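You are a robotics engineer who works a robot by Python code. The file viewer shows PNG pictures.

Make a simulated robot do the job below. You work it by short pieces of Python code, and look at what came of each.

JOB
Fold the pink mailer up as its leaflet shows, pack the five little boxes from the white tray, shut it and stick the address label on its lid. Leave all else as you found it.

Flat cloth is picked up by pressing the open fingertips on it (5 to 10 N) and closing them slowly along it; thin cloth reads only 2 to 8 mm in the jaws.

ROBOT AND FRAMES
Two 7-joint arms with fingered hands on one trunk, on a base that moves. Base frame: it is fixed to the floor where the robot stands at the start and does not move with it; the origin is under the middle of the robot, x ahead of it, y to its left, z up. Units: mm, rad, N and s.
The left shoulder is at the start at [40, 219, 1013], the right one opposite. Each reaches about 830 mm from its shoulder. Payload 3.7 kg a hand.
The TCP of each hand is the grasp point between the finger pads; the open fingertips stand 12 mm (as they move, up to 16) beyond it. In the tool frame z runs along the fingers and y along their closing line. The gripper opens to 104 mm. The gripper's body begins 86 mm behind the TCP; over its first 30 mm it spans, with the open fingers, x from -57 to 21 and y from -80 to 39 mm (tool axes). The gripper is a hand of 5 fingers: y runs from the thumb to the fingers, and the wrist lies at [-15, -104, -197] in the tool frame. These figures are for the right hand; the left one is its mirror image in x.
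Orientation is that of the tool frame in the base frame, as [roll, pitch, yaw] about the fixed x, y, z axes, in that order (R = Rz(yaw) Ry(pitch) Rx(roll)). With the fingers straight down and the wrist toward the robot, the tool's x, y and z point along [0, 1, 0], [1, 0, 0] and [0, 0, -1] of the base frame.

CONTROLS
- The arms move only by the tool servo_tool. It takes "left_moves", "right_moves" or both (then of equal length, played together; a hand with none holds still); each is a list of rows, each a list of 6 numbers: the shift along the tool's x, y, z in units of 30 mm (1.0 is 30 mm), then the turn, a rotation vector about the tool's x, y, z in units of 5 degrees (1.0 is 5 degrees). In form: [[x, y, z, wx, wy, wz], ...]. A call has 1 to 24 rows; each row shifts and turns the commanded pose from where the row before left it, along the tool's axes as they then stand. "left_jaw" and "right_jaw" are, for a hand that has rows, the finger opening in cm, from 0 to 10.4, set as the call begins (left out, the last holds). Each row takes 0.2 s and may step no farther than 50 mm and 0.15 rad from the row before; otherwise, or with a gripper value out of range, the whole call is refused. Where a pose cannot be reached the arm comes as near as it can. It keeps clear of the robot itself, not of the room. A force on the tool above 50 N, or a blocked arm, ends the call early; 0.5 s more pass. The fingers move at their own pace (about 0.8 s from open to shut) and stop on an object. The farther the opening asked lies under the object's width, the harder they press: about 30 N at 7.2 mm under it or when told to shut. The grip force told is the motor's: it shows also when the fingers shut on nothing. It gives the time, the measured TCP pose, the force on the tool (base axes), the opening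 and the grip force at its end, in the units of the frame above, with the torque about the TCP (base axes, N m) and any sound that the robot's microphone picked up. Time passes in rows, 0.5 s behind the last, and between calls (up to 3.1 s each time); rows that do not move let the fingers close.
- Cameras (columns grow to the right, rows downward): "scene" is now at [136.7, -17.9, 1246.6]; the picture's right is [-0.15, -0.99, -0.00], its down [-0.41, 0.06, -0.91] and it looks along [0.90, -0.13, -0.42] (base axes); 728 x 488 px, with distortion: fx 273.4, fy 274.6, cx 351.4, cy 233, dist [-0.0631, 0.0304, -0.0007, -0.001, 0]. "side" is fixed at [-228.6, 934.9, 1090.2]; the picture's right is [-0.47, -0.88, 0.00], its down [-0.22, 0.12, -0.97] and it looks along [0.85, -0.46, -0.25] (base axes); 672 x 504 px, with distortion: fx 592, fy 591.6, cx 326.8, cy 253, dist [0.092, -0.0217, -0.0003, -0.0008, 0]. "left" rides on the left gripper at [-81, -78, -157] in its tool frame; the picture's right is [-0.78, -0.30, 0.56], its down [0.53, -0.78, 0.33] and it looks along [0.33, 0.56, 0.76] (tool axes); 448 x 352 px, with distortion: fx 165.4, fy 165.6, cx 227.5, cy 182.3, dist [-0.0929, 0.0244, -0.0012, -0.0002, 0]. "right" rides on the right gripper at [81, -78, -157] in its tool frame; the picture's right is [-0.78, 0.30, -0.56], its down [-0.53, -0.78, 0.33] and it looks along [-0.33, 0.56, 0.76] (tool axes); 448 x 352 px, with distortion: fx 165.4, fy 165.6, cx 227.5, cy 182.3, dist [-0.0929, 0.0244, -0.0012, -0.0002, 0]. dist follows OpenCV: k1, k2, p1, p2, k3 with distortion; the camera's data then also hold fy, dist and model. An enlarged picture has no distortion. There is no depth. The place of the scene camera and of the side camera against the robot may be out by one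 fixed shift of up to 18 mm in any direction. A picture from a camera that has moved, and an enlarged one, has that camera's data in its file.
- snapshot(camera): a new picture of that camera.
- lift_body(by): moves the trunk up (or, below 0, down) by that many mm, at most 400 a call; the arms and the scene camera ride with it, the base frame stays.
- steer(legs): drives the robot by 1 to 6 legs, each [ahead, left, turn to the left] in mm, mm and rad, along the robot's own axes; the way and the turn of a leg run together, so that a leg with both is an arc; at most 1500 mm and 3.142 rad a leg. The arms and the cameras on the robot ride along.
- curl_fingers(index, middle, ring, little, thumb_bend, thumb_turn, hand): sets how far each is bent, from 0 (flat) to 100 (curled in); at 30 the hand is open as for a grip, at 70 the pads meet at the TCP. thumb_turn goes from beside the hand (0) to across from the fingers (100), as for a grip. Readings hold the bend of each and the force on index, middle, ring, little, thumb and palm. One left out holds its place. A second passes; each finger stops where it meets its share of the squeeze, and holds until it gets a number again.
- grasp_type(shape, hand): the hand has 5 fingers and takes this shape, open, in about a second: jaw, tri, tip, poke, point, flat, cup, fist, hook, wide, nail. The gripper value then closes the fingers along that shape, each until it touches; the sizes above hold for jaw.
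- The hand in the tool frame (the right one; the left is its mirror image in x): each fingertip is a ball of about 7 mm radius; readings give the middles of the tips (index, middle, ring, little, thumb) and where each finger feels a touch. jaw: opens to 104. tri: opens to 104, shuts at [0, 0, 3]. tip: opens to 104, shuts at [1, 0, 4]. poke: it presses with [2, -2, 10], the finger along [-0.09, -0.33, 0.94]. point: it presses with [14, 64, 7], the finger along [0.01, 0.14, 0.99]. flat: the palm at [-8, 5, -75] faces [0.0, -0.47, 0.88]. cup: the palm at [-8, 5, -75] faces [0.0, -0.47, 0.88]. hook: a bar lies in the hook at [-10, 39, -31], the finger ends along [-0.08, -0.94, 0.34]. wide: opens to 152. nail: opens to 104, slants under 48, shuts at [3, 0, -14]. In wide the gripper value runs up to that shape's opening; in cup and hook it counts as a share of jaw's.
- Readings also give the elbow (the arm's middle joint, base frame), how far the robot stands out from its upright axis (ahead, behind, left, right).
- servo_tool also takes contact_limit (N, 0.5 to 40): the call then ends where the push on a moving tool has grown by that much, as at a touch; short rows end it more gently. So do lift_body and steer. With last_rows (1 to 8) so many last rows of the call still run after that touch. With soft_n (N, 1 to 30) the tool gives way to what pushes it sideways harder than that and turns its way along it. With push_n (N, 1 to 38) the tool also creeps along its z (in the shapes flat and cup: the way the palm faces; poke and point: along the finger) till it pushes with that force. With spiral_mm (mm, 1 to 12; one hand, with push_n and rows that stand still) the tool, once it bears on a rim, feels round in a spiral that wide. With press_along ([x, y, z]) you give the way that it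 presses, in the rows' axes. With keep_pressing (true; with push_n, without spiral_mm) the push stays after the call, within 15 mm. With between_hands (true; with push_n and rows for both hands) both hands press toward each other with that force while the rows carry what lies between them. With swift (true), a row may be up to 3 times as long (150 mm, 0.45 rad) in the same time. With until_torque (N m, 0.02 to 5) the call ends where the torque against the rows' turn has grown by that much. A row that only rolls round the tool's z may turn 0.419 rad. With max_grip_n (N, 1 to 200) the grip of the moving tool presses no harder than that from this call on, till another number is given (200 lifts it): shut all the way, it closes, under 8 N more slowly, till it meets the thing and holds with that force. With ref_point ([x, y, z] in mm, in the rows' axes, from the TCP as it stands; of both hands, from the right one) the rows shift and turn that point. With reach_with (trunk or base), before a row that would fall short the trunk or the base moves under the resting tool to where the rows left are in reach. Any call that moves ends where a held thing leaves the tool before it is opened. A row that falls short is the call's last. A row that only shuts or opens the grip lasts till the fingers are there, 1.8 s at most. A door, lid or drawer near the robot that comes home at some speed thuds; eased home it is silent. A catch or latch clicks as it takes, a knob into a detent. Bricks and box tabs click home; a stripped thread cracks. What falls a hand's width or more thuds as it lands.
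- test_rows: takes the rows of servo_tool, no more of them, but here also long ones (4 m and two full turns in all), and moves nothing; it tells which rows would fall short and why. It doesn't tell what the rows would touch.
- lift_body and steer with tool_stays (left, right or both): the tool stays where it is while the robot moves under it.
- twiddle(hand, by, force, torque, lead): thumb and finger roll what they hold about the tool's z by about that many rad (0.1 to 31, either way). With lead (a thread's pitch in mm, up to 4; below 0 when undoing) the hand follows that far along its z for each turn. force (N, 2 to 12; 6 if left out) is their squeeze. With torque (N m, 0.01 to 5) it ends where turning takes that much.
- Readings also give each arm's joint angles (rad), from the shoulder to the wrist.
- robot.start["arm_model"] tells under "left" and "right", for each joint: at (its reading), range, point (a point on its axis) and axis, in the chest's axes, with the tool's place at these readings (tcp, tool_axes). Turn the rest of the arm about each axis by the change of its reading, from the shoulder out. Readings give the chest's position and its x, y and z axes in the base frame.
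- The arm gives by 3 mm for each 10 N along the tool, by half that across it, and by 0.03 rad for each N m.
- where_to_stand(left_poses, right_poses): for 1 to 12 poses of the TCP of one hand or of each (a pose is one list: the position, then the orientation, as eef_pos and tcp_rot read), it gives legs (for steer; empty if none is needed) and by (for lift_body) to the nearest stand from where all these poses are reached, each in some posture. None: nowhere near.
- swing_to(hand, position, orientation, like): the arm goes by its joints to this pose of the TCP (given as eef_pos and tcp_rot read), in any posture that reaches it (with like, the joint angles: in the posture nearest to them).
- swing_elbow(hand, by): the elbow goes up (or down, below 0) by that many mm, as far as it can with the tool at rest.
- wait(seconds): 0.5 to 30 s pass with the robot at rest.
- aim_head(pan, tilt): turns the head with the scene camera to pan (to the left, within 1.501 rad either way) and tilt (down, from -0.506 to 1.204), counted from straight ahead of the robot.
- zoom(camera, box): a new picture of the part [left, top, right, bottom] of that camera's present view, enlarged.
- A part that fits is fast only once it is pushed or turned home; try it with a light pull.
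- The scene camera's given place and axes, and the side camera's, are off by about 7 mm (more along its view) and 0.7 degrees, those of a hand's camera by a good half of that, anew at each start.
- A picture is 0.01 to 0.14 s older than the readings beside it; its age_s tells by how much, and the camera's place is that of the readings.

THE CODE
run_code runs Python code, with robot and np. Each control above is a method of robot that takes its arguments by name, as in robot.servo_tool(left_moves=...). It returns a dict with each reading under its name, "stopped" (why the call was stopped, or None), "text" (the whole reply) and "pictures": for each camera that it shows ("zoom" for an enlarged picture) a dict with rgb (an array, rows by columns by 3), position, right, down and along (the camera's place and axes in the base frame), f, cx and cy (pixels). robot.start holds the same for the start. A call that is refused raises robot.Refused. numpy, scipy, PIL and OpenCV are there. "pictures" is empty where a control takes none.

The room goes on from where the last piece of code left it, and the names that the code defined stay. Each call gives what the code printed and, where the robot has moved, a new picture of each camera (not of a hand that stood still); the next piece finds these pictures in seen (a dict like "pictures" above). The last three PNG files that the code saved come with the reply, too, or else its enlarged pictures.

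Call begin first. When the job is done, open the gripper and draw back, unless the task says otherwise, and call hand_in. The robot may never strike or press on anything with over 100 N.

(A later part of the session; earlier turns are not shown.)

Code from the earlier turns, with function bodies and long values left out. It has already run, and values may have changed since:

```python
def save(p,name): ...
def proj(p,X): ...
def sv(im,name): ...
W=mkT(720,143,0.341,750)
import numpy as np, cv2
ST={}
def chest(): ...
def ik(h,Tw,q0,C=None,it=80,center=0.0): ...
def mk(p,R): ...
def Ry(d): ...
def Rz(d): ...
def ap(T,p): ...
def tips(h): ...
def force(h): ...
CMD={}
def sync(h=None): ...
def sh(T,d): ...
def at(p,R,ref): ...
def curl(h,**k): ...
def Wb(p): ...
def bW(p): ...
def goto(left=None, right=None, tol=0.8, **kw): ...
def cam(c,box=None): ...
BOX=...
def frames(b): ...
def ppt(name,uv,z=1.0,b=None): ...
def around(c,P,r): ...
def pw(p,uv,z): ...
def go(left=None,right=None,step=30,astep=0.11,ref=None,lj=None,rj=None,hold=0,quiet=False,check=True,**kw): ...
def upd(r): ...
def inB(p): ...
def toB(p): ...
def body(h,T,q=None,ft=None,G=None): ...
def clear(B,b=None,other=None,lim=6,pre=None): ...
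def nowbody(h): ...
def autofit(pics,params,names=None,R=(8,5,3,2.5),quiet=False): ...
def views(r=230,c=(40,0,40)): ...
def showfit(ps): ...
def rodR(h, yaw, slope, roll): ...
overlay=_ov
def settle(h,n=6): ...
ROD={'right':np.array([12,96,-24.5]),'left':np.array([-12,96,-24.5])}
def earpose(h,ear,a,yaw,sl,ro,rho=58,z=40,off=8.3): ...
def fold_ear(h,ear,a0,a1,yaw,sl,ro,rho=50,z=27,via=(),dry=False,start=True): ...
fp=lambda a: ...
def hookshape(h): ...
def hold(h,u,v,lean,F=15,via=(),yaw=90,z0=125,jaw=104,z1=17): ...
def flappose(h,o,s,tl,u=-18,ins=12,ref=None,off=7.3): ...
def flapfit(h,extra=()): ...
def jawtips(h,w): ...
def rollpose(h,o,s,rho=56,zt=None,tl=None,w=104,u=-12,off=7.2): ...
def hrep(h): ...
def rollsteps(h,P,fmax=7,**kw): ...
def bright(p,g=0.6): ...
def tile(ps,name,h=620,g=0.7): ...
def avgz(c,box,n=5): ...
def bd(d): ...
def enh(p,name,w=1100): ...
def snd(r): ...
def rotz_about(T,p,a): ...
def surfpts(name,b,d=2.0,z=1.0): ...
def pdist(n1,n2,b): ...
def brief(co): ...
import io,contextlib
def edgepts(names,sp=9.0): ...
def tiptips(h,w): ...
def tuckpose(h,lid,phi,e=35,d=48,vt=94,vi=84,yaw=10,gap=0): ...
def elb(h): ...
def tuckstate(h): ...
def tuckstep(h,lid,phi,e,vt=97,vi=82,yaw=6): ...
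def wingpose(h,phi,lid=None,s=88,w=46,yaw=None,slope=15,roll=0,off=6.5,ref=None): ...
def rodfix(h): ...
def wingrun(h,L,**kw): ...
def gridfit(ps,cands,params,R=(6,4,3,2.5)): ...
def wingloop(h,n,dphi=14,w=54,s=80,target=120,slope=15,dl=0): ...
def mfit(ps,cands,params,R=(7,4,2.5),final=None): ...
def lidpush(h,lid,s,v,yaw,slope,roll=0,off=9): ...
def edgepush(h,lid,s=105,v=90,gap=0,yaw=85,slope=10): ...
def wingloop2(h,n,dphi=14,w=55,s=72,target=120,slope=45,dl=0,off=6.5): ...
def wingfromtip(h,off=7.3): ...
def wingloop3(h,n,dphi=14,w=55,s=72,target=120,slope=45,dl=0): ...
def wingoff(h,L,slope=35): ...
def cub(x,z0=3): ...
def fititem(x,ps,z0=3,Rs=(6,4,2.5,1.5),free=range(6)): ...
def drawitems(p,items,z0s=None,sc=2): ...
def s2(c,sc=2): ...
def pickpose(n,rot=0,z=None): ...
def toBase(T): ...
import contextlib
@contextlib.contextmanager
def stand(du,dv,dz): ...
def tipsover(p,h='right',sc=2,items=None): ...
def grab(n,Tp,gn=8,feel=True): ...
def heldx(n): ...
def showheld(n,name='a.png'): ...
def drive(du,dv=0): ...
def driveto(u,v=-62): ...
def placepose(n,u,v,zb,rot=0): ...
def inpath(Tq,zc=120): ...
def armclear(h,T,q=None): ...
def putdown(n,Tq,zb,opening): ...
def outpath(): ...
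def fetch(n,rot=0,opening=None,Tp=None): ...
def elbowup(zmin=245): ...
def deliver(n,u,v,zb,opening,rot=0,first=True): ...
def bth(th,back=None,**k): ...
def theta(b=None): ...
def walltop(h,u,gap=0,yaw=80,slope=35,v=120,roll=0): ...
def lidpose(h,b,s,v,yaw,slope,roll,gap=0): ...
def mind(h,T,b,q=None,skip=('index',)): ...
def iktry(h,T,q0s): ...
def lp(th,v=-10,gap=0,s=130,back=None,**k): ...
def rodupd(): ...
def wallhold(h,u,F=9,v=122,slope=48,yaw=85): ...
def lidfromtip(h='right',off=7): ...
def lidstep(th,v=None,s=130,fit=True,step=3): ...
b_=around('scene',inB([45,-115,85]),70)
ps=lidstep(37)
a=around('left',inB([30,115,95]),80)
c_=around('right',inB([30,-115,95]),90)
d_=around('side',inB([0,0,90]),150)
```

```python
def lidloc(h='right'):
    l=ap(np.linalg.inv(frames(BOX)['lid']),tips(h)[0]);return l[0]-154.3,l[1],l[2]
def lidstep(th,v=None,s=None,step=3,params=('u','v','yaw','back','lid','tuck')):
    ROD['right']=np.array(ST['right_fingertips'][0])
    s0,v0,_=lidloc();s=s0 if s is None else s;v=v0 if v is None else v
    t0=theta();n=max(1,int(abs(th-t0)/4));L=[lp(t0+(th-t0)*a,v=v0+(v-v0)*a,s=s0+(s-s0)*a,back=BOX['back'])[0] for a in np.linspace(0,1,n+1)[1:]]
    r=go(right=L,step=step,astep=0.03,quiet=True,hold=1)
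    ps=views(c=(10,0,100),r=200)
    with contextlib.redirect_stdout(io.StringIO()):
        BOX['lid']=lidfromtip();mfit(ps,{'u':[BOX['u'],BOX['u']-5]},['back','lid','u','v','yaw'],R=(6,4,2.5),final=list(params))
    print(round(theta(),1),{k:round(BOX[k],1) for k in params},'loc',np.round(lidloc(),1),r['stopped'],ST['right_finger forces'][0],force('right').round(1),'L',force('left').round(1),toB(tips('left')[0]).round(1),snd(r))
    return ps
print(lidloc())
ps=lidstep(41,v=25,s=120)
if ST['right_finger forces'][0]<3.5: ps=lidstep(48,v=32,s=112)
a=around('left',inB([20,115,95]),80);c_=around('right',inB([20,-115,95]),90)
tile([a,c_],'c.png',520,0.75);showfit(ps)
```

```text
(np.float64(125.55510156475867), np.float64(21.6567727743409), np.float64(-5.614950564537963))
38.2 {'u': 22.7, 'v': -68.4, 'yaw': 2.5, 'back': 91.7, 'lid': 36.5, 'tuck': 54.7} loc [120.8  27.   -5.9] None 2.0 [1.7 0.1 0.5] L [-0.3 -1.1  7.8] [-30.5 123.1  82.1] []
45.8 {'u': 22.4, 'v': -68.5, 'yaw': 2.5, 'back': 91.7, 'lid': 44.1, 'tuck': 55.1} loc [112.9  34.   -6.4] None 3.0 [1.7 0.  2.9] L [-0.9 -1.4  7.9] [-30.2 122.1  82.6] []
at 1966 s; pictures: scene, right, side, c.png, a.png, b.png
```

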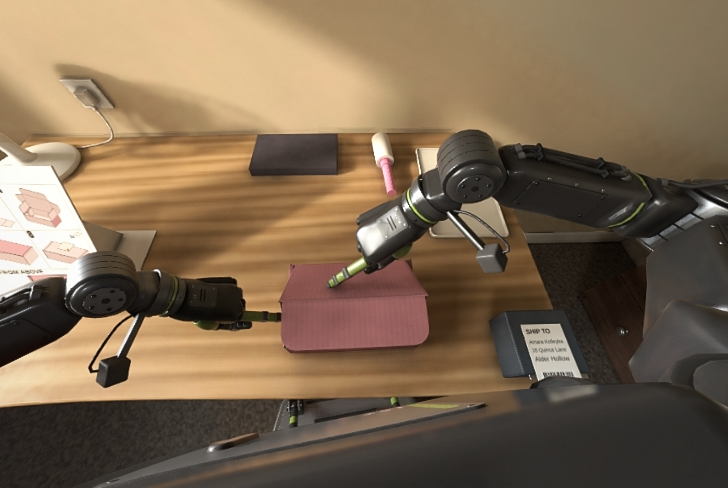

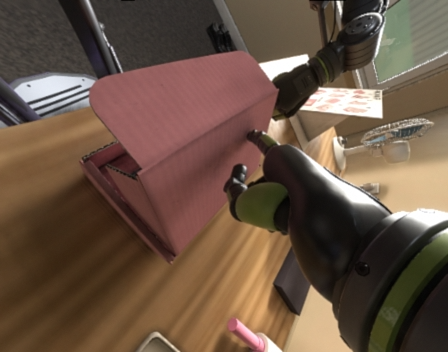

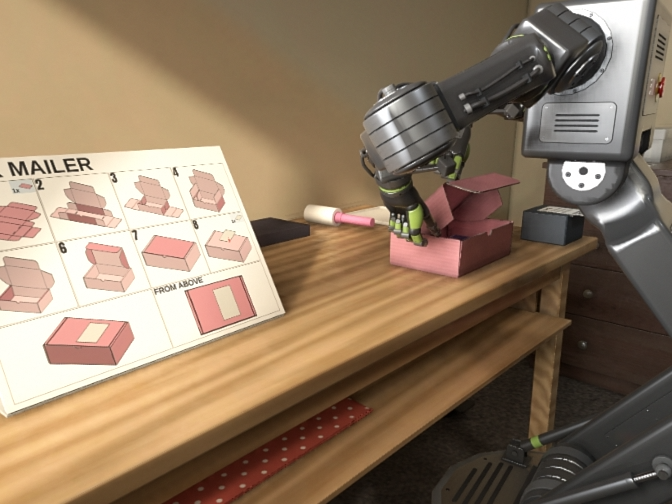

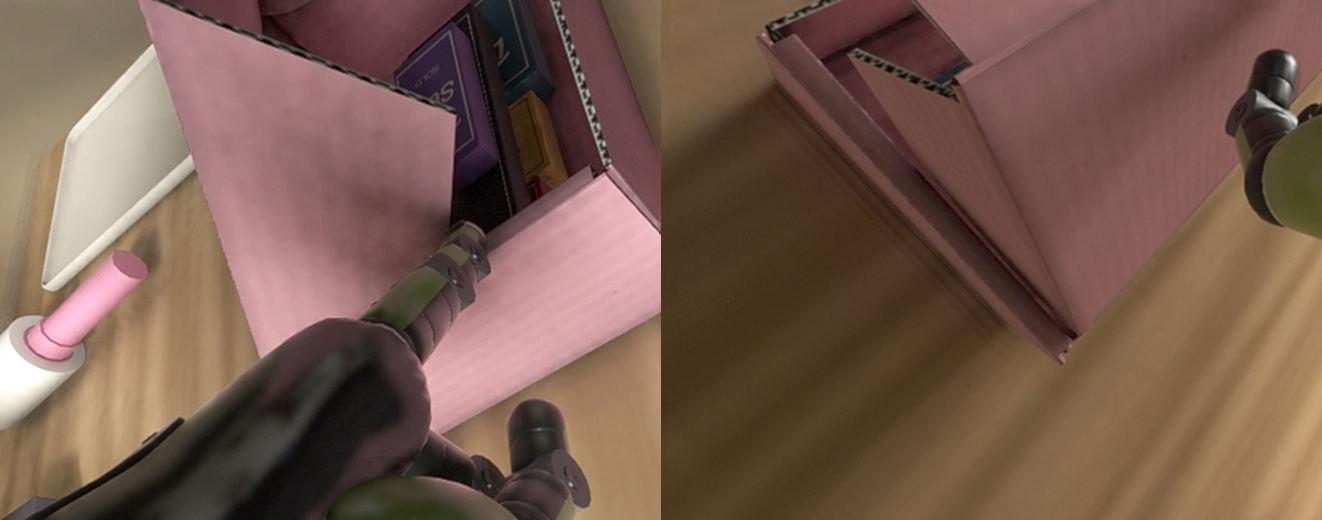

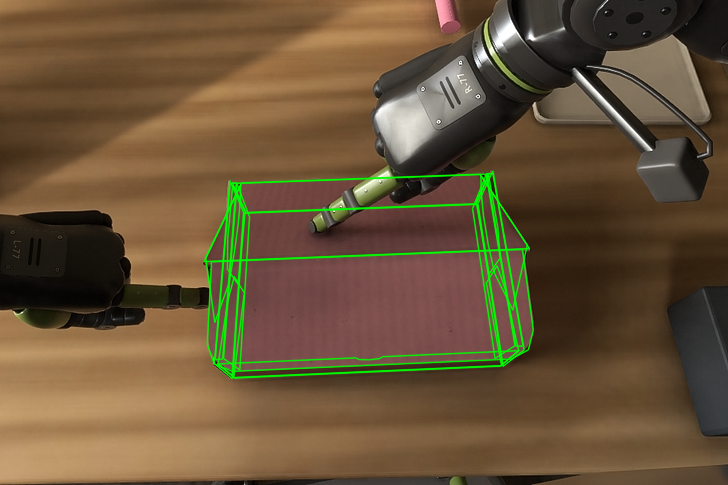

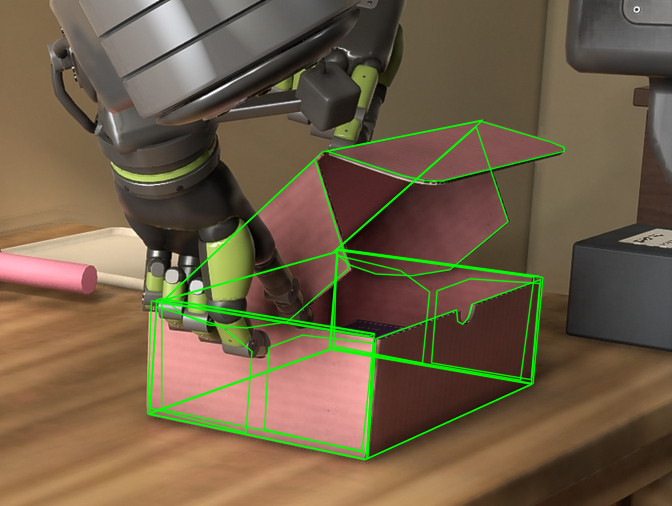

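```python
sync('left');T=CMD['left']
r=go(left=[sh(T,bd([0,-1.5,9])),sh(T,bd([0,0,17])),sh(T,bd([0,14,26])),sh(T,bd([-25,60,50]))],step=3,quiet=True);print(r['stopped'],snd(r))
ps=views(c=(10,0,100),r=200);autofit(ps,['u','v','yaw','back','lid','tuck','wL','wR'],R=(5,3,2.5))
print(theta(),lidloc(),ST['right_finger forces'])
a=around('left',inB([30,115,90]),80);c_=around('side',inB([30,115,90]),90)
tile([a,c_],'c.png',520,0.75);showfit(ps)
```

```text
None []
fit {'u': 17.7, 'v': -67.3, 'yaw': 3.6, 'back': 91.5, 'lid': 43.1, 'tuck': 55.2, 'wL': 307.5, 'wR': 90.0} n 603 med 0.46
44.585705410386964 (np.float64(104.74240407468324), np.float64(32.67695901569231), np.float64(-3.959467261395332)) [1.3, 0.1, 0.0, 0.0, 0.0, 0.0]
at 1974 s; pictures: scene, left, side, c.png, a.png, b.png
```

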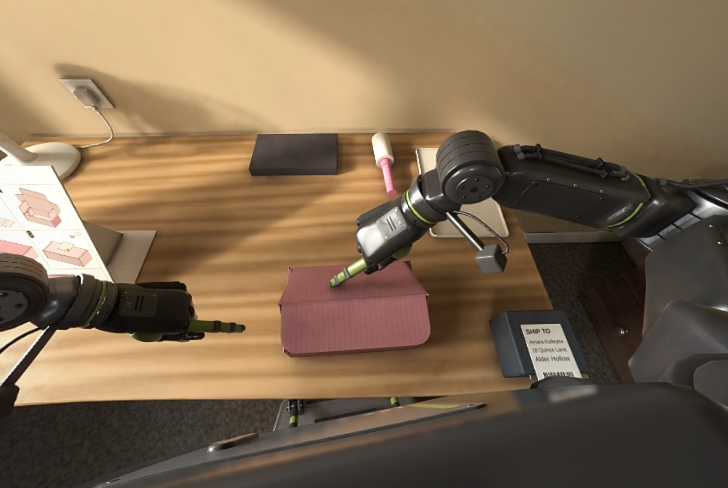

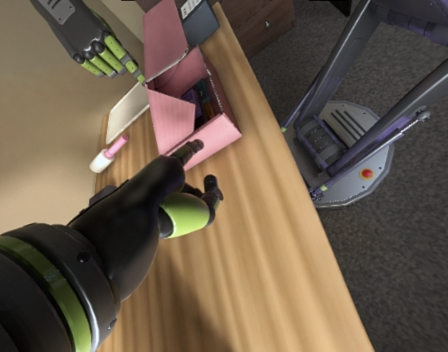

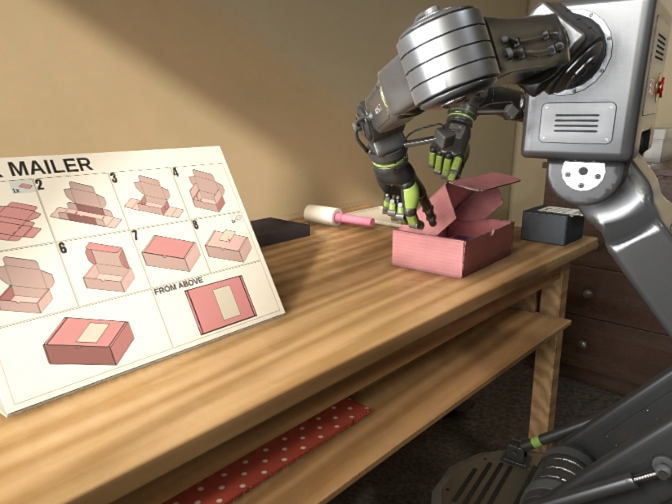

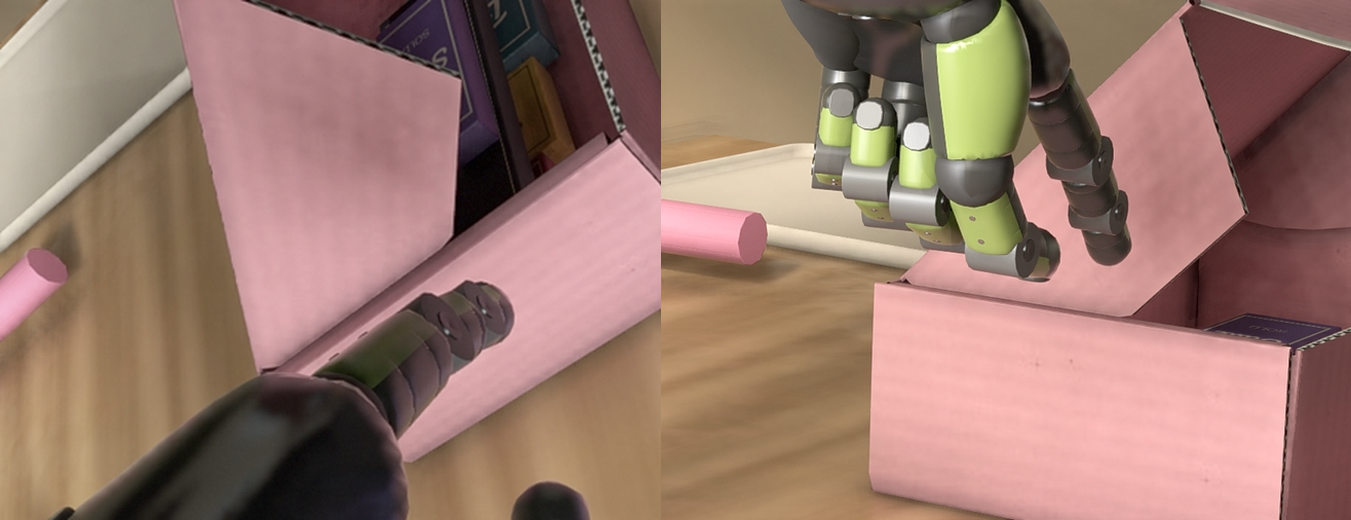

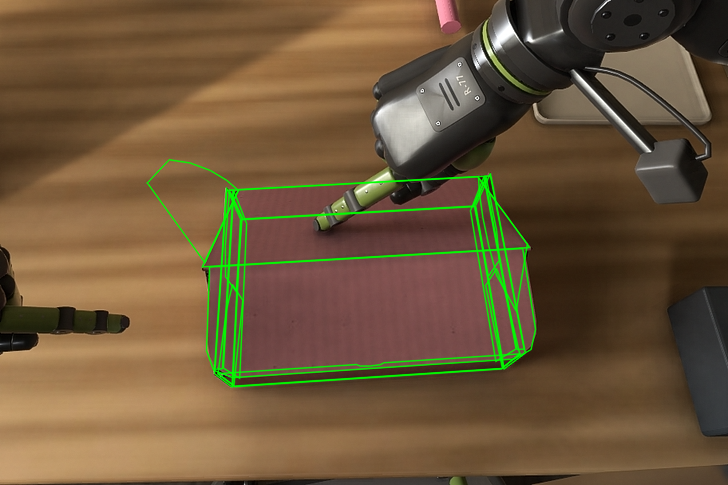

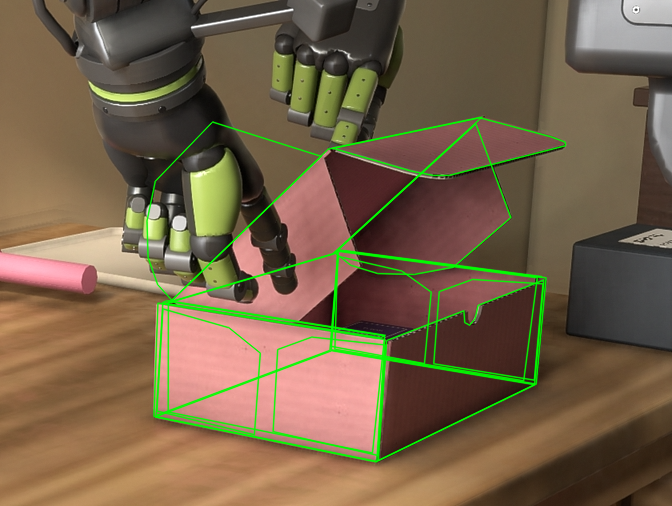

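```python
BOX['wL']=88;BOX['wR']=90.5
def mf(h,n=4):
    upd(robot.wait(seconds=1.0));return Rz(-BOX['yaw'])@(np.linalg.inv(W)[:3,:3]@np.array(ST[h+'_mean force']))
def NT(h='right'):
    f=mf(h);t=np.radians(theta());n=np.array([np.cos(t),0,np.sin(t)]);d=np.array([-np.sin(t),0,np.cos(t)])
    return dict(F=f.round(2),N=round(f@n,2),T=round(f@d,2))
print(NT(),mf('left').round(2))
ps=lidstep(52,v=28,s=92);print(NT())
ps=lidstep(58,v=24,s=86);print(NT())
showfit(ps)
```

```text
{'F': array([ 0.95, -0.08,  0.89]), 'N': np.float64(1.3), 'T': np.float64(-0.04)} [-0.2  -0.09  0.1 ]
47.5 {'u': 14.3, 'v': -67.0, 'yaw': 4.5, 'back': 91.4, 'lid': 46.2, 'tuck': 55.2} loc [85.4 28.2 -5.4] None 2.2 [2.  1.7 1.3] L [-0.6  0.  -0.9] [-40.2 191.1 118.6] []
{'F': array([ 1.4 , -0.02,  1.74]), 'N': np.float64(2.23), 'T': np.float64(0.14)}
53.6 {'u': 10.3, 'v': -67.2, 'yaw': 5.4, 'back': 91.3, 'lid': 52.3, 'tuck': 55.0} loc [79.6 26.  -6.4] None 2.6 [1.7 1.3 2.1] L [-0.4 -0.4 -0.4] [-34.  190.8 116.9] []
{'F': array([1.42, 0.95, 1.81]), 'N': np.float64(2.3), 'T': np.float64(-0.07)}
at 1982 s; pictures: scene, right, side, a.png, b.png
```

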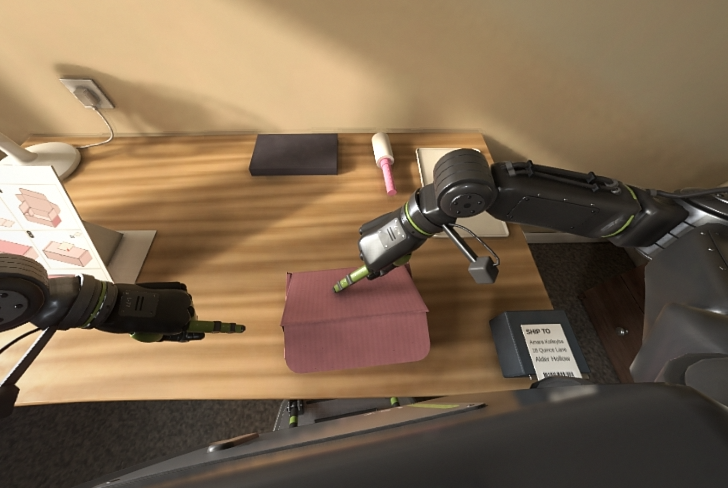

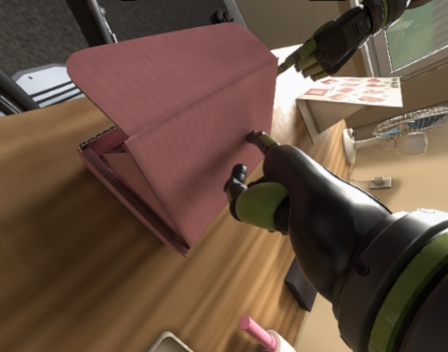

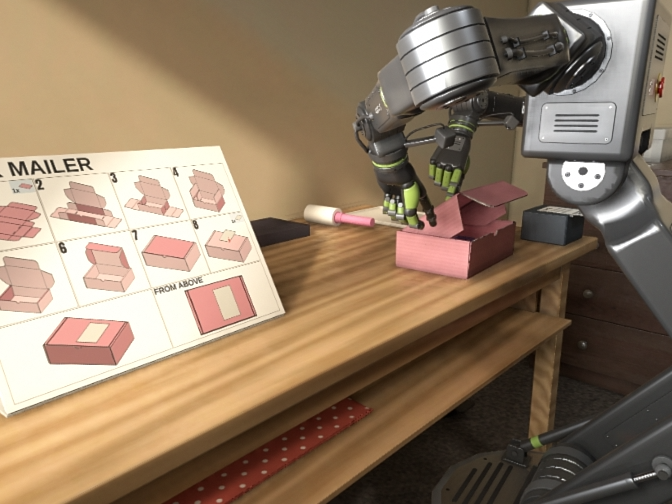

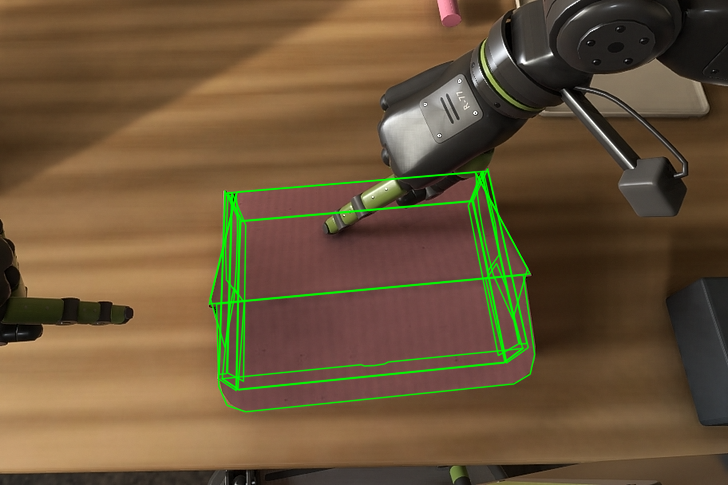

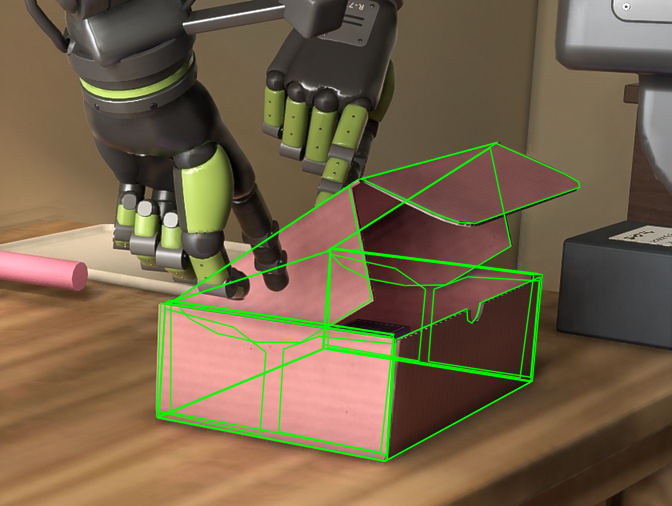

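```python
ROD['right']=np.array(ST['right_fingertips'][0]);s0,v0,_=lidloc()
L=[lp(t,v=v0,s=s0,back=bk)[0] for t,bk in((49,91),(44,90),(39,89),(33,88),(26,87))]
r=go(right=L,step=3,astep=0.03,quiet=True,hold=2);print(ST['right_finger forces'])
ps=views(c=(10,0,100),r=200)
mfit(ps,{'lid':[38,43,48],'back':[86,90]},['back','lid','tuck'],R=(6,4,2.5),final=['u','v','yaw','back','lid','tuck','front']);print(theta())
showfit(ps)
curl('left',thumb_bend=88);upd(robot.wait(seconds=1));settle('left');print(ST['left_fingertips'],ST['left_bend'])
```

```text
[0.0, 0.0, 0.0, 0.0, 0.0, 0.0]
fit {'u': 10.7, 'v': -67.3, 'yaw': 5.5, 'back': 91.4, 'lid': 38.7, 'tuck': 55.2, 'front': 90.1} n 665 med 0.44
40.01685589384675
[[-12.3, 95.4, -24.9], [10.0, -7.2, -58.4], [25.5, -9.6, -62.5], [36.2, -9.0, -66.8], [-11.1, 23.6, -20.0]] [0.0, 100.0, 100.0, 100.0, 91.0, 93.0]
at 1990 s; pictures: scene, right, left, side, a.png, b.png
```

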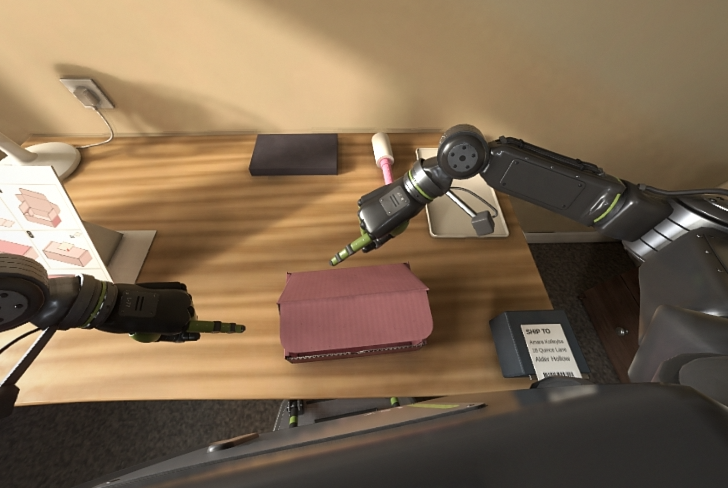

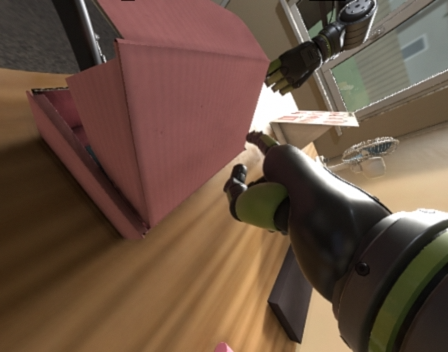

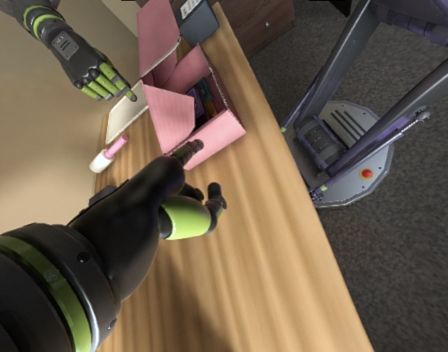

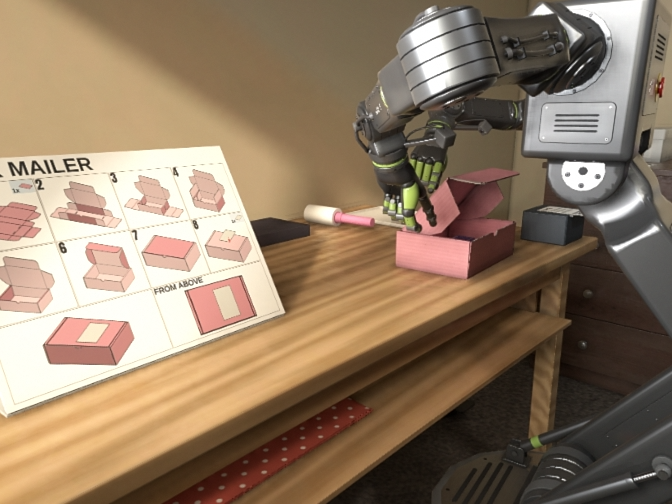

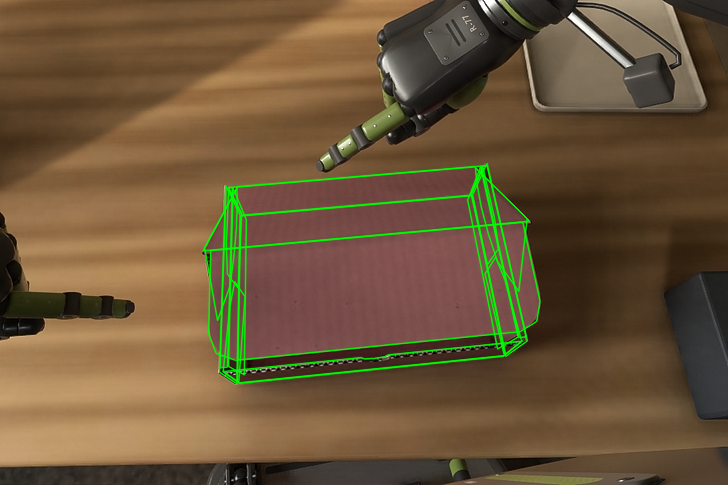

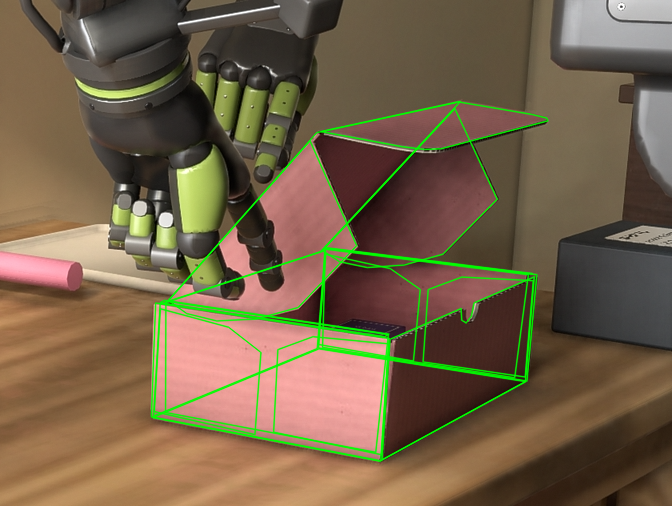

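```python
def fr2(y,z):
    y=y/np.linalg.norm(y);z=z-y*(z@y);z/=np.linalg.norm(z);return np.c_[np.cross(y,z),y,z]
def zpose(th,phi,d=42,vt=15,psi=30,back=None,gt=0,gi=0,ft=None,roll=0,b0=None):
    ft=np.array(ST['left_fingertips'] if ft is None else ft);a,c=ft[4],ft[0];L=np.linalg.norm(c-a)
    b=bth(th,back,tuck=phi) if b0 is None else dict(b0,lid=th-(b0['back']-90),tuck=phi)
    Pt=ppt('tuck',(307.5+d,vt),-7.5-gt,b)
    Fl=frames(b)['lid'];l=ap(np.linalg.inv(Fl),Pt);dep=l[2]+7+gi
    al=np.sqrt(max(L*L-dep*dep,1));p=np.radians(psi)
    Pi=ap(Fl,[l[0]-al*np.cos(p),l[1]-al*np.sin(p),-7-gi])
    dn=Fl[:3,2]
    A=fr2(c-a,np.array([0,-0.65,0.76]));Bm=fr2(Pi-Pt,dn)@Ry(roll)
    R=Bm@A.T;return mk(Pt-R@a,R),b,307.5-(l[0]-al*np.cos(p))
def tipU(b): return toB(ppt('tuck',(377,0),0,b)).round(1)[[0,2]]
for th,phi in((40,55),(50,60),(57,70),(57,90),(57,106),(62,106),(68,104),(71,103)):
    T,b,e=zpose(th,phi)
    cl=clear(body('left',T),b,lim=14)
    print(th,phi,'e',round(e),'tip',tipU(b),'thumb',toB(ap(T,ST['left_fingertips'][4])).round(0),'wrist',ap(T,[15,-104,-197]).round(0),{'/'.join(k):round(v,1) for k,v in cl.items()})
def backstop(v=15,z=35,gap=0,yaw=103,slope=30,roll=0,b=None):
    return at(ppt('back',(79.3+z-2,v),-7-gap,b),rodR('right',yaw,slope,roll),ROD['right'])
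for z in(30,40):
  for yaw in(95,102):
    for slope in(35,45,55):
        T=backstop(z=z,yaw=yaw,slope=slope);cl=clear(body('right',T),bth(55),lim=14)
        print(z,yaw,slope,'wrist',ap(T,[-15,-104,-197]).round(0),{'/'.join(k):round(v,1) for k,v in cl.items()})
```

```text
40 55 e 21 tip [-90.4 190.3] thumb [-64.  15. 200.] wrist [-93.  55. 384.] {'index/lid': -0.2, 'middle/tuck': 3.0, 'ring/tuck': 1.3, 'little/tuck': 6.1, 'thumb/tuck': -0.0}
50 60 e 22 tip [-105.8  153.6] thumb [-83.  15. 170.] wrist [-152.   51.  342.] {'index/lid': -0.2, 'middle/tuck': 2.4, 'ring/tuck': 0.4, 'little/tuck': 4.8, 'thumb/tuck': -0.0}
57 70 e 25 tip [-107.7  120.2] thumb [-90.  15. 143.] wrist [-194.   50.  295.] {'index/lid': -0.2, 'middle/tuck': 1.5, 'ring/tuck': -1.0, 'little/tuck': 2.7, 'thumb/tuck': 0.0}
57 90 e 34 tip [-90.5 103.2] thumb [-82.  15. 130.] wrist [-203.   53.  266.] {'index/lid': -0.2, 'middle/lid': 12.6, 'ring/lid': 10.4, 'little/lid': 12.2, 'palm/lid': 12.9, 'index/tuck': 13.3, 'middle/tuck': 0.2, 'ring/tuck': -2.7, 'little/tuck': -0.2, 'thumb/tuck': 0.0, 'palm/tuck': 11.8}
57 106 e 46 tip [-73.2  94.5] thumb [-72.  15. 123.] wrist [-196.   54.  256.] {'index/lid': -0.2, 'middle/lid': 2.4, 'ring/lid': 0.3, 'little/lid': 2.3, 'palm/lid': 2.0, 'index/tuck': 8.3, 'middle/tuck': -0.7, 'ring/tuck': -3.4, 'little/tuck': -2.1, 'thumb/tuck': 0.0, 'palm/tuck': 0.8}
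62 106 e 46 tip [-74.2  81.3] thumb [-76.  15. 110.] wrist [-211.   53.  231.] {'index/lid': -0.2, 'middle/lid': 2.4, 'ring/lid': 0.3, 'little/lid': 2.3, 'palm/lid': 2.0, 'index/tuck': 8.3, 'middle/tuck': -0.7, 'ring/tuck': -3.4, 'little/tuck': -2.1, 'thumb/tuck': -0.0, 'palm/tuck': 0.8}
68 104 e 44 tip [-76.2  65.8] thumb [-80.  15.  94.] wrist [-227.   51.  201.] {'middle/front': 11.5, 'ring/front': 10.7, 'thumb/front': 5.8, 'index/lid': -0.2, 'middle/lid': 3.8, 'ring/lid': 1.8, 'little/lid': 3.8, 'palm/lid': 3.6, 'index/tuck': 8.9, 'middle/tuck': -0.6, 'ring/tuck': -3.3, 'little/tuck': -1.8, 'thumb/tuck': 0.0, 'palm/tuck': 2.4}
71 103 e 43 tip [-76.6  57.9] thumb [-81.  15.  86.] wrist [-234.   50.  185.] {'middle/front': 3.5, 'ring/front': 2.7, 'little/front': 7.0, 'thumb/front': -0.5, 'index/lid': -0.2, 'middle/lid': 4.5, 'ring/lid': 2.6, 'little/lid': 4.5, 'palm/lid': 4.3, 'index/tuck': 9.1, 'middle/tuck': -0.5, 'ring/tuck': -3.3, 'little/tuck': -1.7, 'thumb/tuck': 0.0, 'palm/tuck': 3.1}
30 95 35 wrist [ 162. -251.  182.] {'thumb/base': 11.8, 'index/back': -0.2, 'thumb/back': -0.5, 'thenar/back': -2.4, 'palm/back': 8.4, 'index/lid': 7.8, 'thenar/lid': 3.7, 'palm/lid': 8.7, 'thenar/wR': 7.7, 'thenar/eBR': 9.7, 'thenar/oR': 9.7, 'thenar/sR': 8.9, 'thenar/iR': 8.4, 'thumb/table': 9.9}
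30 95 45 wrist [ 156. -222.  217.] {'index/back': -0.2, 'thumb/back': -0.6, 'thenar/back': -2.2, 'palm/back': 12.6, 'index/lid': 5.3, 'thumb/lid': 4.6, 'thenar/lid': -1.9, 'palm/lid': 12.5, 'thenar/wR': 11.9}
30 95 55 wrist [ 150. -187.  246.] {'index/back': -0.2, 'thumb/back': -0.3, 'thenar/back': 7.7, 'index/lid': 3.8, 'thumb/lid': 0.1, 'thenar/lid': 7.3}
30 102 35 wrist [ 186. -242.  182.] {'index/back': -0.2, 'thumb/back': 10.6, 'thenar/back': 11.1, 'index/lid': 10.7, 'thumb/table': 9.9}
30 102 45 wrist [ 177. -213.  217.] {'index/back': -0.2, 'thumb/back': 10.7, 'thenar/back': 10.3, 'index/lid': 7.7, 'thenar/lid': 10.6}
30 102 55 wrist [ 167. -180.  246.] {'index/back': -0.2, 'thumb/back': 10.4, 'index/lid': 5.3, 'thumb/lid': 10.8}
40 95 35 wrist [ 161. -251.  192.] {'index/back': -0.2, 'thumb/back': -0.5, 'thenar/back': -2.4, 'palm/back': 12.0, 'index/lid': 4.0, 'thumb/lid': 10.7, 'thenar/lid': -0.9, 'palm/lid': 11.9, 'thenar/wR': 6.3, 'thenar/eBR': 10.6, 'thenar/oR': 10.8, 'thenar/sR': 8.3, 'thenar/iR': 8.2}
40 95 45 wrist [ 156. -222.  227.] {'index/back': -0.2, 'thumb/back': -0.6, 'thenar/back': 2.6, 'index/lid': 3.3, 'thumb/lid': -0.1, 'thenar/lid': 2.4}
40 95 55 wrist [ 150. -187.  256.] {'index/back': -0.2, 'thumb/back': 0.7, 'index/lid': 2.4, 'thumb/lid': 1.2}
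40 102 35 wrist [ 186. -242.  192.] {'index/back': -0.2, 'thumb/back': 10.6, 'thenar/back': 11.1, 'index/lid': 6.8, 'thenar/lid': 12.2}
40 102 45 wrist [ 177. -213.  227.] {'index/back': -0.2, 'thumb/back': 10.7, 'thenar/back': 13.1, 'index/lid': 4.8, 'thumb/lid': 11.7, 'thenar/lid': 13.1}
40 102 55 wrist [ 167. -180.  256.] {'index/back': -0.2, 'thumb/back': 10.4, 'index/lid': 3.2, 'thumb/lid': 11.5}
at 1990 s; pictures: none, as the robot has not moved
```

```python
ft0=np.array(ST['left_fingertips'])
for tb,tt in((100,[-12.4,33.1,-24.8]),(91,[-11.1,23.6,-20.0])):
  ft=ft0.copy();ft[4]=tt
  for psi in(-10,0,12):
    for d in(28,34,40):
        w={}
        for th,phi in((45,55),(57,80),(57,107),(71,103)):
            T,b,e=zpose(th,phi,d=d,psi=psi,ft=ft)
            cl=clear(body('left',T,None,ft),b,lim=14)
            for k,v in cl.items():
                if k in(('index','lid'),('thumb','tuck')) : continue
                w[k[0]]=min(w.get(k[0],99),round(v,1))
        print(tb,psi,d,'e',round(zpose(45,55,d=d,psi=psi,ft=ft)[2]),round(e),w)
print([ (k,ST[k]) for k in ST if 'stands' in k])
```

```text
100 -10 28 e 32 45 {'thumb': 11.1}
100 -10 34 e 26 42 {'index': 9.6, 'thumb': 5.2}
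100 -10 40 e 19 36 {'index': 5.9, 'middle': 13.6, 'thumb': -0.1}
100 0 28 e 33 46 {'middle': 12.9, 'thumb': 11.3}
100 0 34 e 27 42 {'middle': 11.8, 'index': 9.5, 'thumb': 5.4}
100 0 40 e 20 37 {'index': 5.8, 'middle': 9.9, 'thumb': 0.0}
100 12 28 e 31 45 {'middle': 8.8, 'ring': 11.2, 'thumb': 11.4}
100 12 34 e 25 41 {'middle': 7.7, 'ring': 9.9, 'index': 9.2, 'thumb': 5.5}
100 12 40 e 19 36 {'index': 5.4, 'middle': 5.0, 'ring': 6.9, 'thumb': 0.0}
91 -10 28 e 42 57 {'middle': 8.8, 'thumb': 12.8}
91 -10 34 e 36 54 {'middle': 10.9, 'thumb': 6.8}
91 -10 40 e 30 51 {'index': 10.8, 'middle': 13.8, 'thumb': 1.1}
91 0 28 e 43 58 {'middle': 5.6, 'ring': 11.6, 'thumb': 13.0}
91 0 34 e 37 55 {'middle': 7.8, 'thumb': 6.9}
91 0 40 e 31 51 {'middle': 10.6, 'index': 10.8, 'thumb': 1.3}
91 12 28 e 42 57 {'middle': 1.2, 'ring': 3.4, 'little': 9.3, 'thumb': 13.0}
91 12 34 e 36 54 {'middle': 3.3, 'ring': 6.0, 'little': 12.2, 'thumb': 6.9}
91 12 40 e 30 50 {'middle': 6.2, 'ring': 8.5, 'index': 10.5, 'thumb': 1.3}
[('stands out', [433.0, 347.0, 602.0, 537.0])]
at 1990 s; pictures: none, as the robot has not moved
```

```python
@contextlib.contextmanager
def stand2(u,v,hd,z=None):
    c0=list(ST['chest position']);a0=ST['chest axes']
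    z=bW(np.array(c0))[2] if z is None else z
    ST['chest position']=list(Wb(np.array([u,v,z])));ST['chest axes']=(W[:3,:3]@Rz(hd)).T.tolist()
    try: yield
    finally: ST['chest position']=c0;ST['chest axes']=a0
print(np.round(np.linalg.inv(W)@chest(),2))
ZD=38;VT=15
seq=[(44,50,25,25),(45,55,0,0),(57,80,0,0),(57,105,0,0),(71,103,0,0)]
def chestclear(h,T,q):
    C=np.linalg.inv(np.linalg.inv(W)@chest());m=999
    for k,P_ in body(h,T,q).items():
        if k in('upper',): continue
        P_=np.array(P_);l=ap(C,P_[:,:3]);dd=np.maximum(np.abs(l-[0,0,-50])-[100,150,150],0);m=min(m,(np.linalg.norm(dd,axis=1)-P_[:,3]).min())
    return round(m)
for (u,v,hd) in((-410,-120,20),(-440,-120,25),(-420,-180,25),(-450,-170,30),(-400,-200,20)):
    with stand2(u,v,hd):
        print('==',u,v,hd)
        q=np.array([0.6,1.0,-1.0,2.2,1.0,-0.8,0.3])
        for th,phi,gt,gi in seq:
            T,b,e=zpose(th,phi,d=ZD,psi=0,gt=gt,gi=gi);q,e1,e2=ik('left',T,q,center=0.2);print(th,phi,q.round(2),round(e1,1),chestclear('left',T,q))
        T=at(inB([-40,VT,86]),rodR('left',0,35,0),ROD['left']);q,e1,e2=ik('left',T,q,center=0.2);print('closed',q.round(2),round(e1,1),chestclear('left',T,q))
        T=backstop(z=32,yaw=101,slope=42);q,e1,e2=ik('right',T,np.array(ST['right_joint angles']),center=0.2);print('R',q.round(2),round(e1,1))
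```

```text
[[   0.99   -0.16    0.   -257.3 ]
 [   0.16    0.99    0.    -60.64]
 [  -0.     -0.      1.    408.9 ]
 [   0.      0.      0.      1.  ]]
== -410 -120 20
44 50 [ 1.73  0.19 -1.66  2.08  1.31 -1.49  1.67] 0.0 131
45 55 [ 1.72  0.18 -1.74  2.03  1.34 -1.41  1.63] 0.0 147
57 80 [ 1.47  0.14 -1.88  2.25  0.66 -1.65  1.94] 0.0 63
57 105 [ 1.33  0.17 -1.84  2.22  0.49 -1.7   1.84] 0.0 64
71 103 [ 0.67  0.28 -1.63  2.18 -0.32 -1.72  1.39] 0.0 21
closed [ 0.39  0.25 -1.33  2.24 -0.22 -1.74  1.06] 0.0 26
R [ 0.9   0.68 -1.06  1.21  1.67 -1.18 -1.23] 0.0
== -440 -120 25
44 50 [ 1.67  0.09 -1.61  1.91  1.27 -1.5   1.5 ] 0.0 155
45 55 [ 1.68  0.07 -1.7   1.84  1.34 -1.41  1.47] 0.0 171
57 80 [ 1.43  0.09 -1.81  2.1   0.66 -1.56  1.77] 0.0 89
57 105 [ 1.28  0.12 -1.77  2.07  0.48 -1.6   1.67] 0.0 90
71 103 [ 0.75  0.2  -1.62  2.06 -0.22 -1.61  1.37] 0.0 48
closed [ 0.61  0.2  -1.43  2.11 -0.05 -1.68  1.16] 0.0 54
R [ 0.88  0.74 -1.01  1.14  1.71 -1.19 -1.29] 0.0
== -420 -180 25
44 50 [ 1.65  0.3  -1.6   2.06  1.26 -1.5   1.44] 0.0 162
45 55 [ 1.67  0.28 -1.7   1.99  1.32 -1.41  1.42] 0.0 178
57 80 [ 1.38  0.33 -1.79  2.25  0.59 -1.55  1.68] 0.0 96
57 105 [ 1.23  0.35 -1.72  2.22  0.42 -1.58  1.57] 0.0 97
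71 103 [ 0.69  0.42 -1.55  2.21 -0.24 -1.51  1.31] 0.0 55
closed [ 0.59  0.41 -1.38  2.25 -0.01 -1.6   1.14] 0.0 62
R [ 0.91  0.65 -1.06  1.18  1.63 -1.14 -1.15] 0.0
== -450 -170 30
44 50 [ 1.62  0.14 -1.57  1.86  1.25 -1.49  1.31] 0.0 179
45 55 [ 1.64  0.12 -1.67  1.79  1.33 -1.39  1.29] 0.0 192
57 80 [ 1.38  0.2  -1.75  2.08  0.62 -1.47  1.57] 0.0 118
57 105 [ 1.23  0.21 -1.68  2.05  0.46 -1.49  1.47] 0.0 120
71 103 [ 0.77  0.29 -1.57  2.06 -0.16 -1.44  1.29] 0.0 79
closed [ 0.72  0.29 -1.44  2.1   0.09 -1.54  1.14] 0.0 86
R [ 0.88  0.74 -1.    1.13  1.69 -1.16 -1.23] 0.0
== -400 -200 20
44 50 [ 1.66  0.48 -1.6   2.22  1.26 -1.52  1.51] 0.0 149
45 55 [ 1.67  0.46 -1.72  2.16  1.3  -1.43  1.49] 0.0 165
57 80 [ 1.35  0.49 -1.8   2.4   0.53 -1.61  1.72] 0.0 81
57 105 [ 1.17  0.51 -1.71  2.36  0.36 -1.64  1.6 ] 0.0 82
71 103 [ 0.58  0.58 -1.49  2.33 -0.32 -1.53  1.31] 0.0 39
closed [ 0.45  0.56 -1.29  2.38 -0.08 -1.61  1.13] 0.0 42
R [ 0.95  0.5  -1.11  1.15  1.58 -1.14 -1.12] 0.0
at 1990 s; pictures: none, as the robot has not moved
```

```python
p=cam('scene') if False else robot.snapshot(camera='scene')['pictures']['scene']
r=robot.aim_head(pan=-1.1,tilt=0.95);upd(r);p=r['pictures']['scene'] if 'scene' in r['pictures'] else robot.snapshot(camera='scene')['pictures']['scene']
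save(p,'a.png');PFL=p
r=robot.aim_head(pan=-0.17,tilt=1.0);upd(r)
sync('left');goto(left=sh(CMD['left'],[0,25,70]),step=15)
sync('right');goto(right=sh(CMD['right'],[20,-10,15]),step=15)
for P_ in([-430,-200,-750],[-430,-550,-750],[-700,-500,-750],[-200,-550,-750]):
    print(P_,np.round(proj(PFL,Wb(np.array(P_,float))),0))
```

```text
[-430, -200, -750] [[412. 451.]]
[-430, -550, -750] [[451. 372.]]
[-700, -500, -750] [[506. 425.]]
[-200, -550, -750] [[407. 341.]]
at 1997 s; pictures: scene, right, left, side, a.png
```

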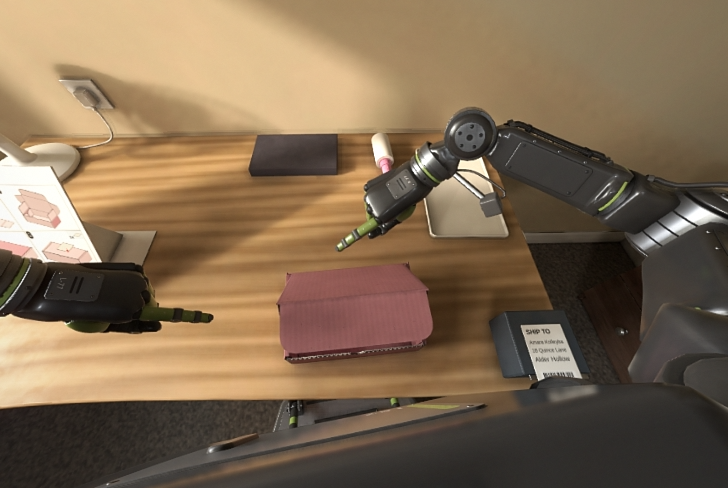

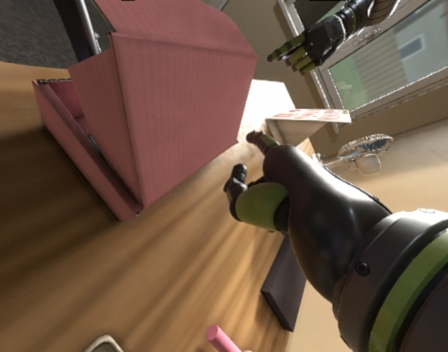

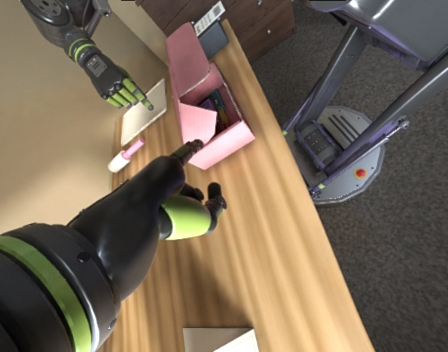

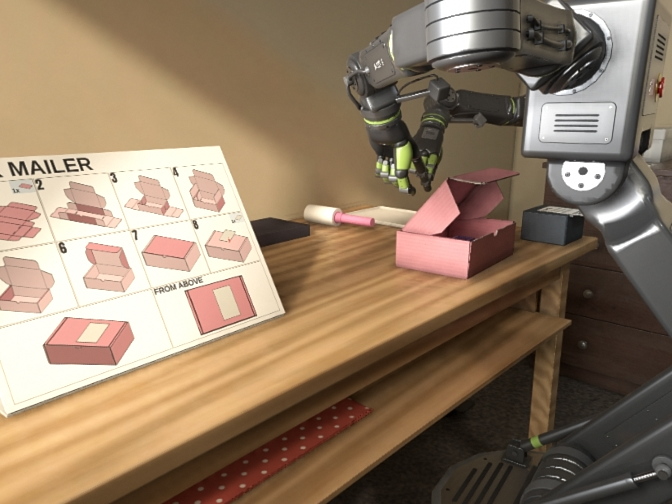

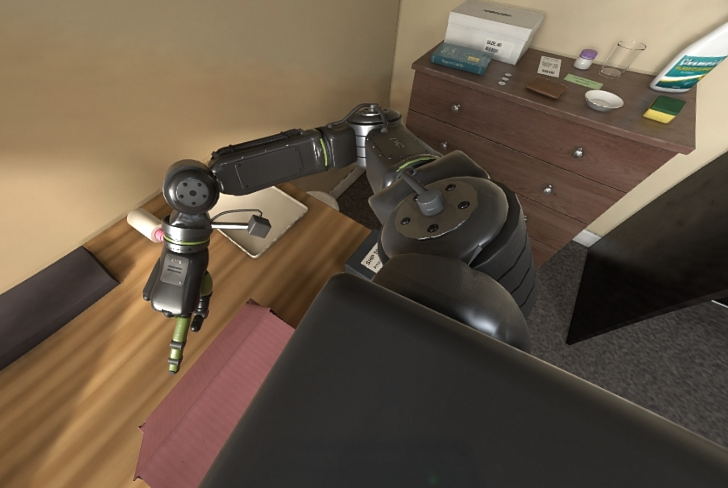

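```python
for uv in((570,345),(720,297),(537,268),(590,247)):
    print(uv,np.round(pw(PFL,uv,-750),0))
```

```text
(570, 345) [-848. -995. -750.]
(720, 297) [-1407. -1716.  -750.]
(537, 268) [ -603. -1330.  -750.]
(590, 247) [ -829. -1671.  -750.]
at 1997 s; pictures: none, as the robot has not moved
```

```python
def whereami():
    C=np.linalg.inv(W)@chest();return C[0,3],C[1,3],np.degrees(np.arctan2(C[1,0],C[0,0]))
def steerto(u,v,hd=None,stays=None):
    cu,cv,ch=whereami();d=Rz(-ch)@np.array([u-cu,v-cv,0]);kw={'tool_stays':stays} if stays else {}
    legs=[]
    if np.linalg.norm(d)>3: legs.append([float(d[0]),float(d[1]),0])
    if hd is not None and abs(hd-ch)>0.5: legs.append([0,0,float(np.radians(hd-ch))])
    r=robot.steer(legs=legs,**kw);upd(r);sync('left');sync('right');print('steer',r['stopped'],snd(r),np.round(whereami(),1))
steerto(-350,-62,None,'right')
print(tips('left')[0].round(0),ST['right_joint angles'])
steerto(-430,-195,27,'right')
print(tips('left')[0].round(0),tips('right')[0].round(0),ST['right_joint angles'],ST['left_joint angles'])
r=robot.aim_head(pan=-0.2,tilt=0.95);upd(r)
ps=views(c=(10,0,100),r=200);autofit(ps,['u','v','yaw','back','lid','tuck','front'],R=(5,3,2.5));showfit(ps)
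```

```text
steer None [] [-348.6  -61.1    9.4]
[-133.  144.  189.] [1.086, 0.77, -1.089, 1.58, 1.803, -1.292, -1.276]
steer None [] [-431.9 -193.9   27.1]
[-288.   67.  188.] [ 84. -44. 169.] [1.114, 0.775, -1.054, 1.37, 1.758, -1.229, -1.21] [0.784, 1.62, -0.908, 2.393, 1.895, -1.1, -0.866]
fit {'u': 11.1, 'v': -66.3, 'yaw': 5.7, 'back': 91.4, 'lid': 38.4, 'tuck': 56.0, 'front': 90.6} n 776 med 0.68
at 2007 s; pictures: scene, left, side, a.png, b.png
```

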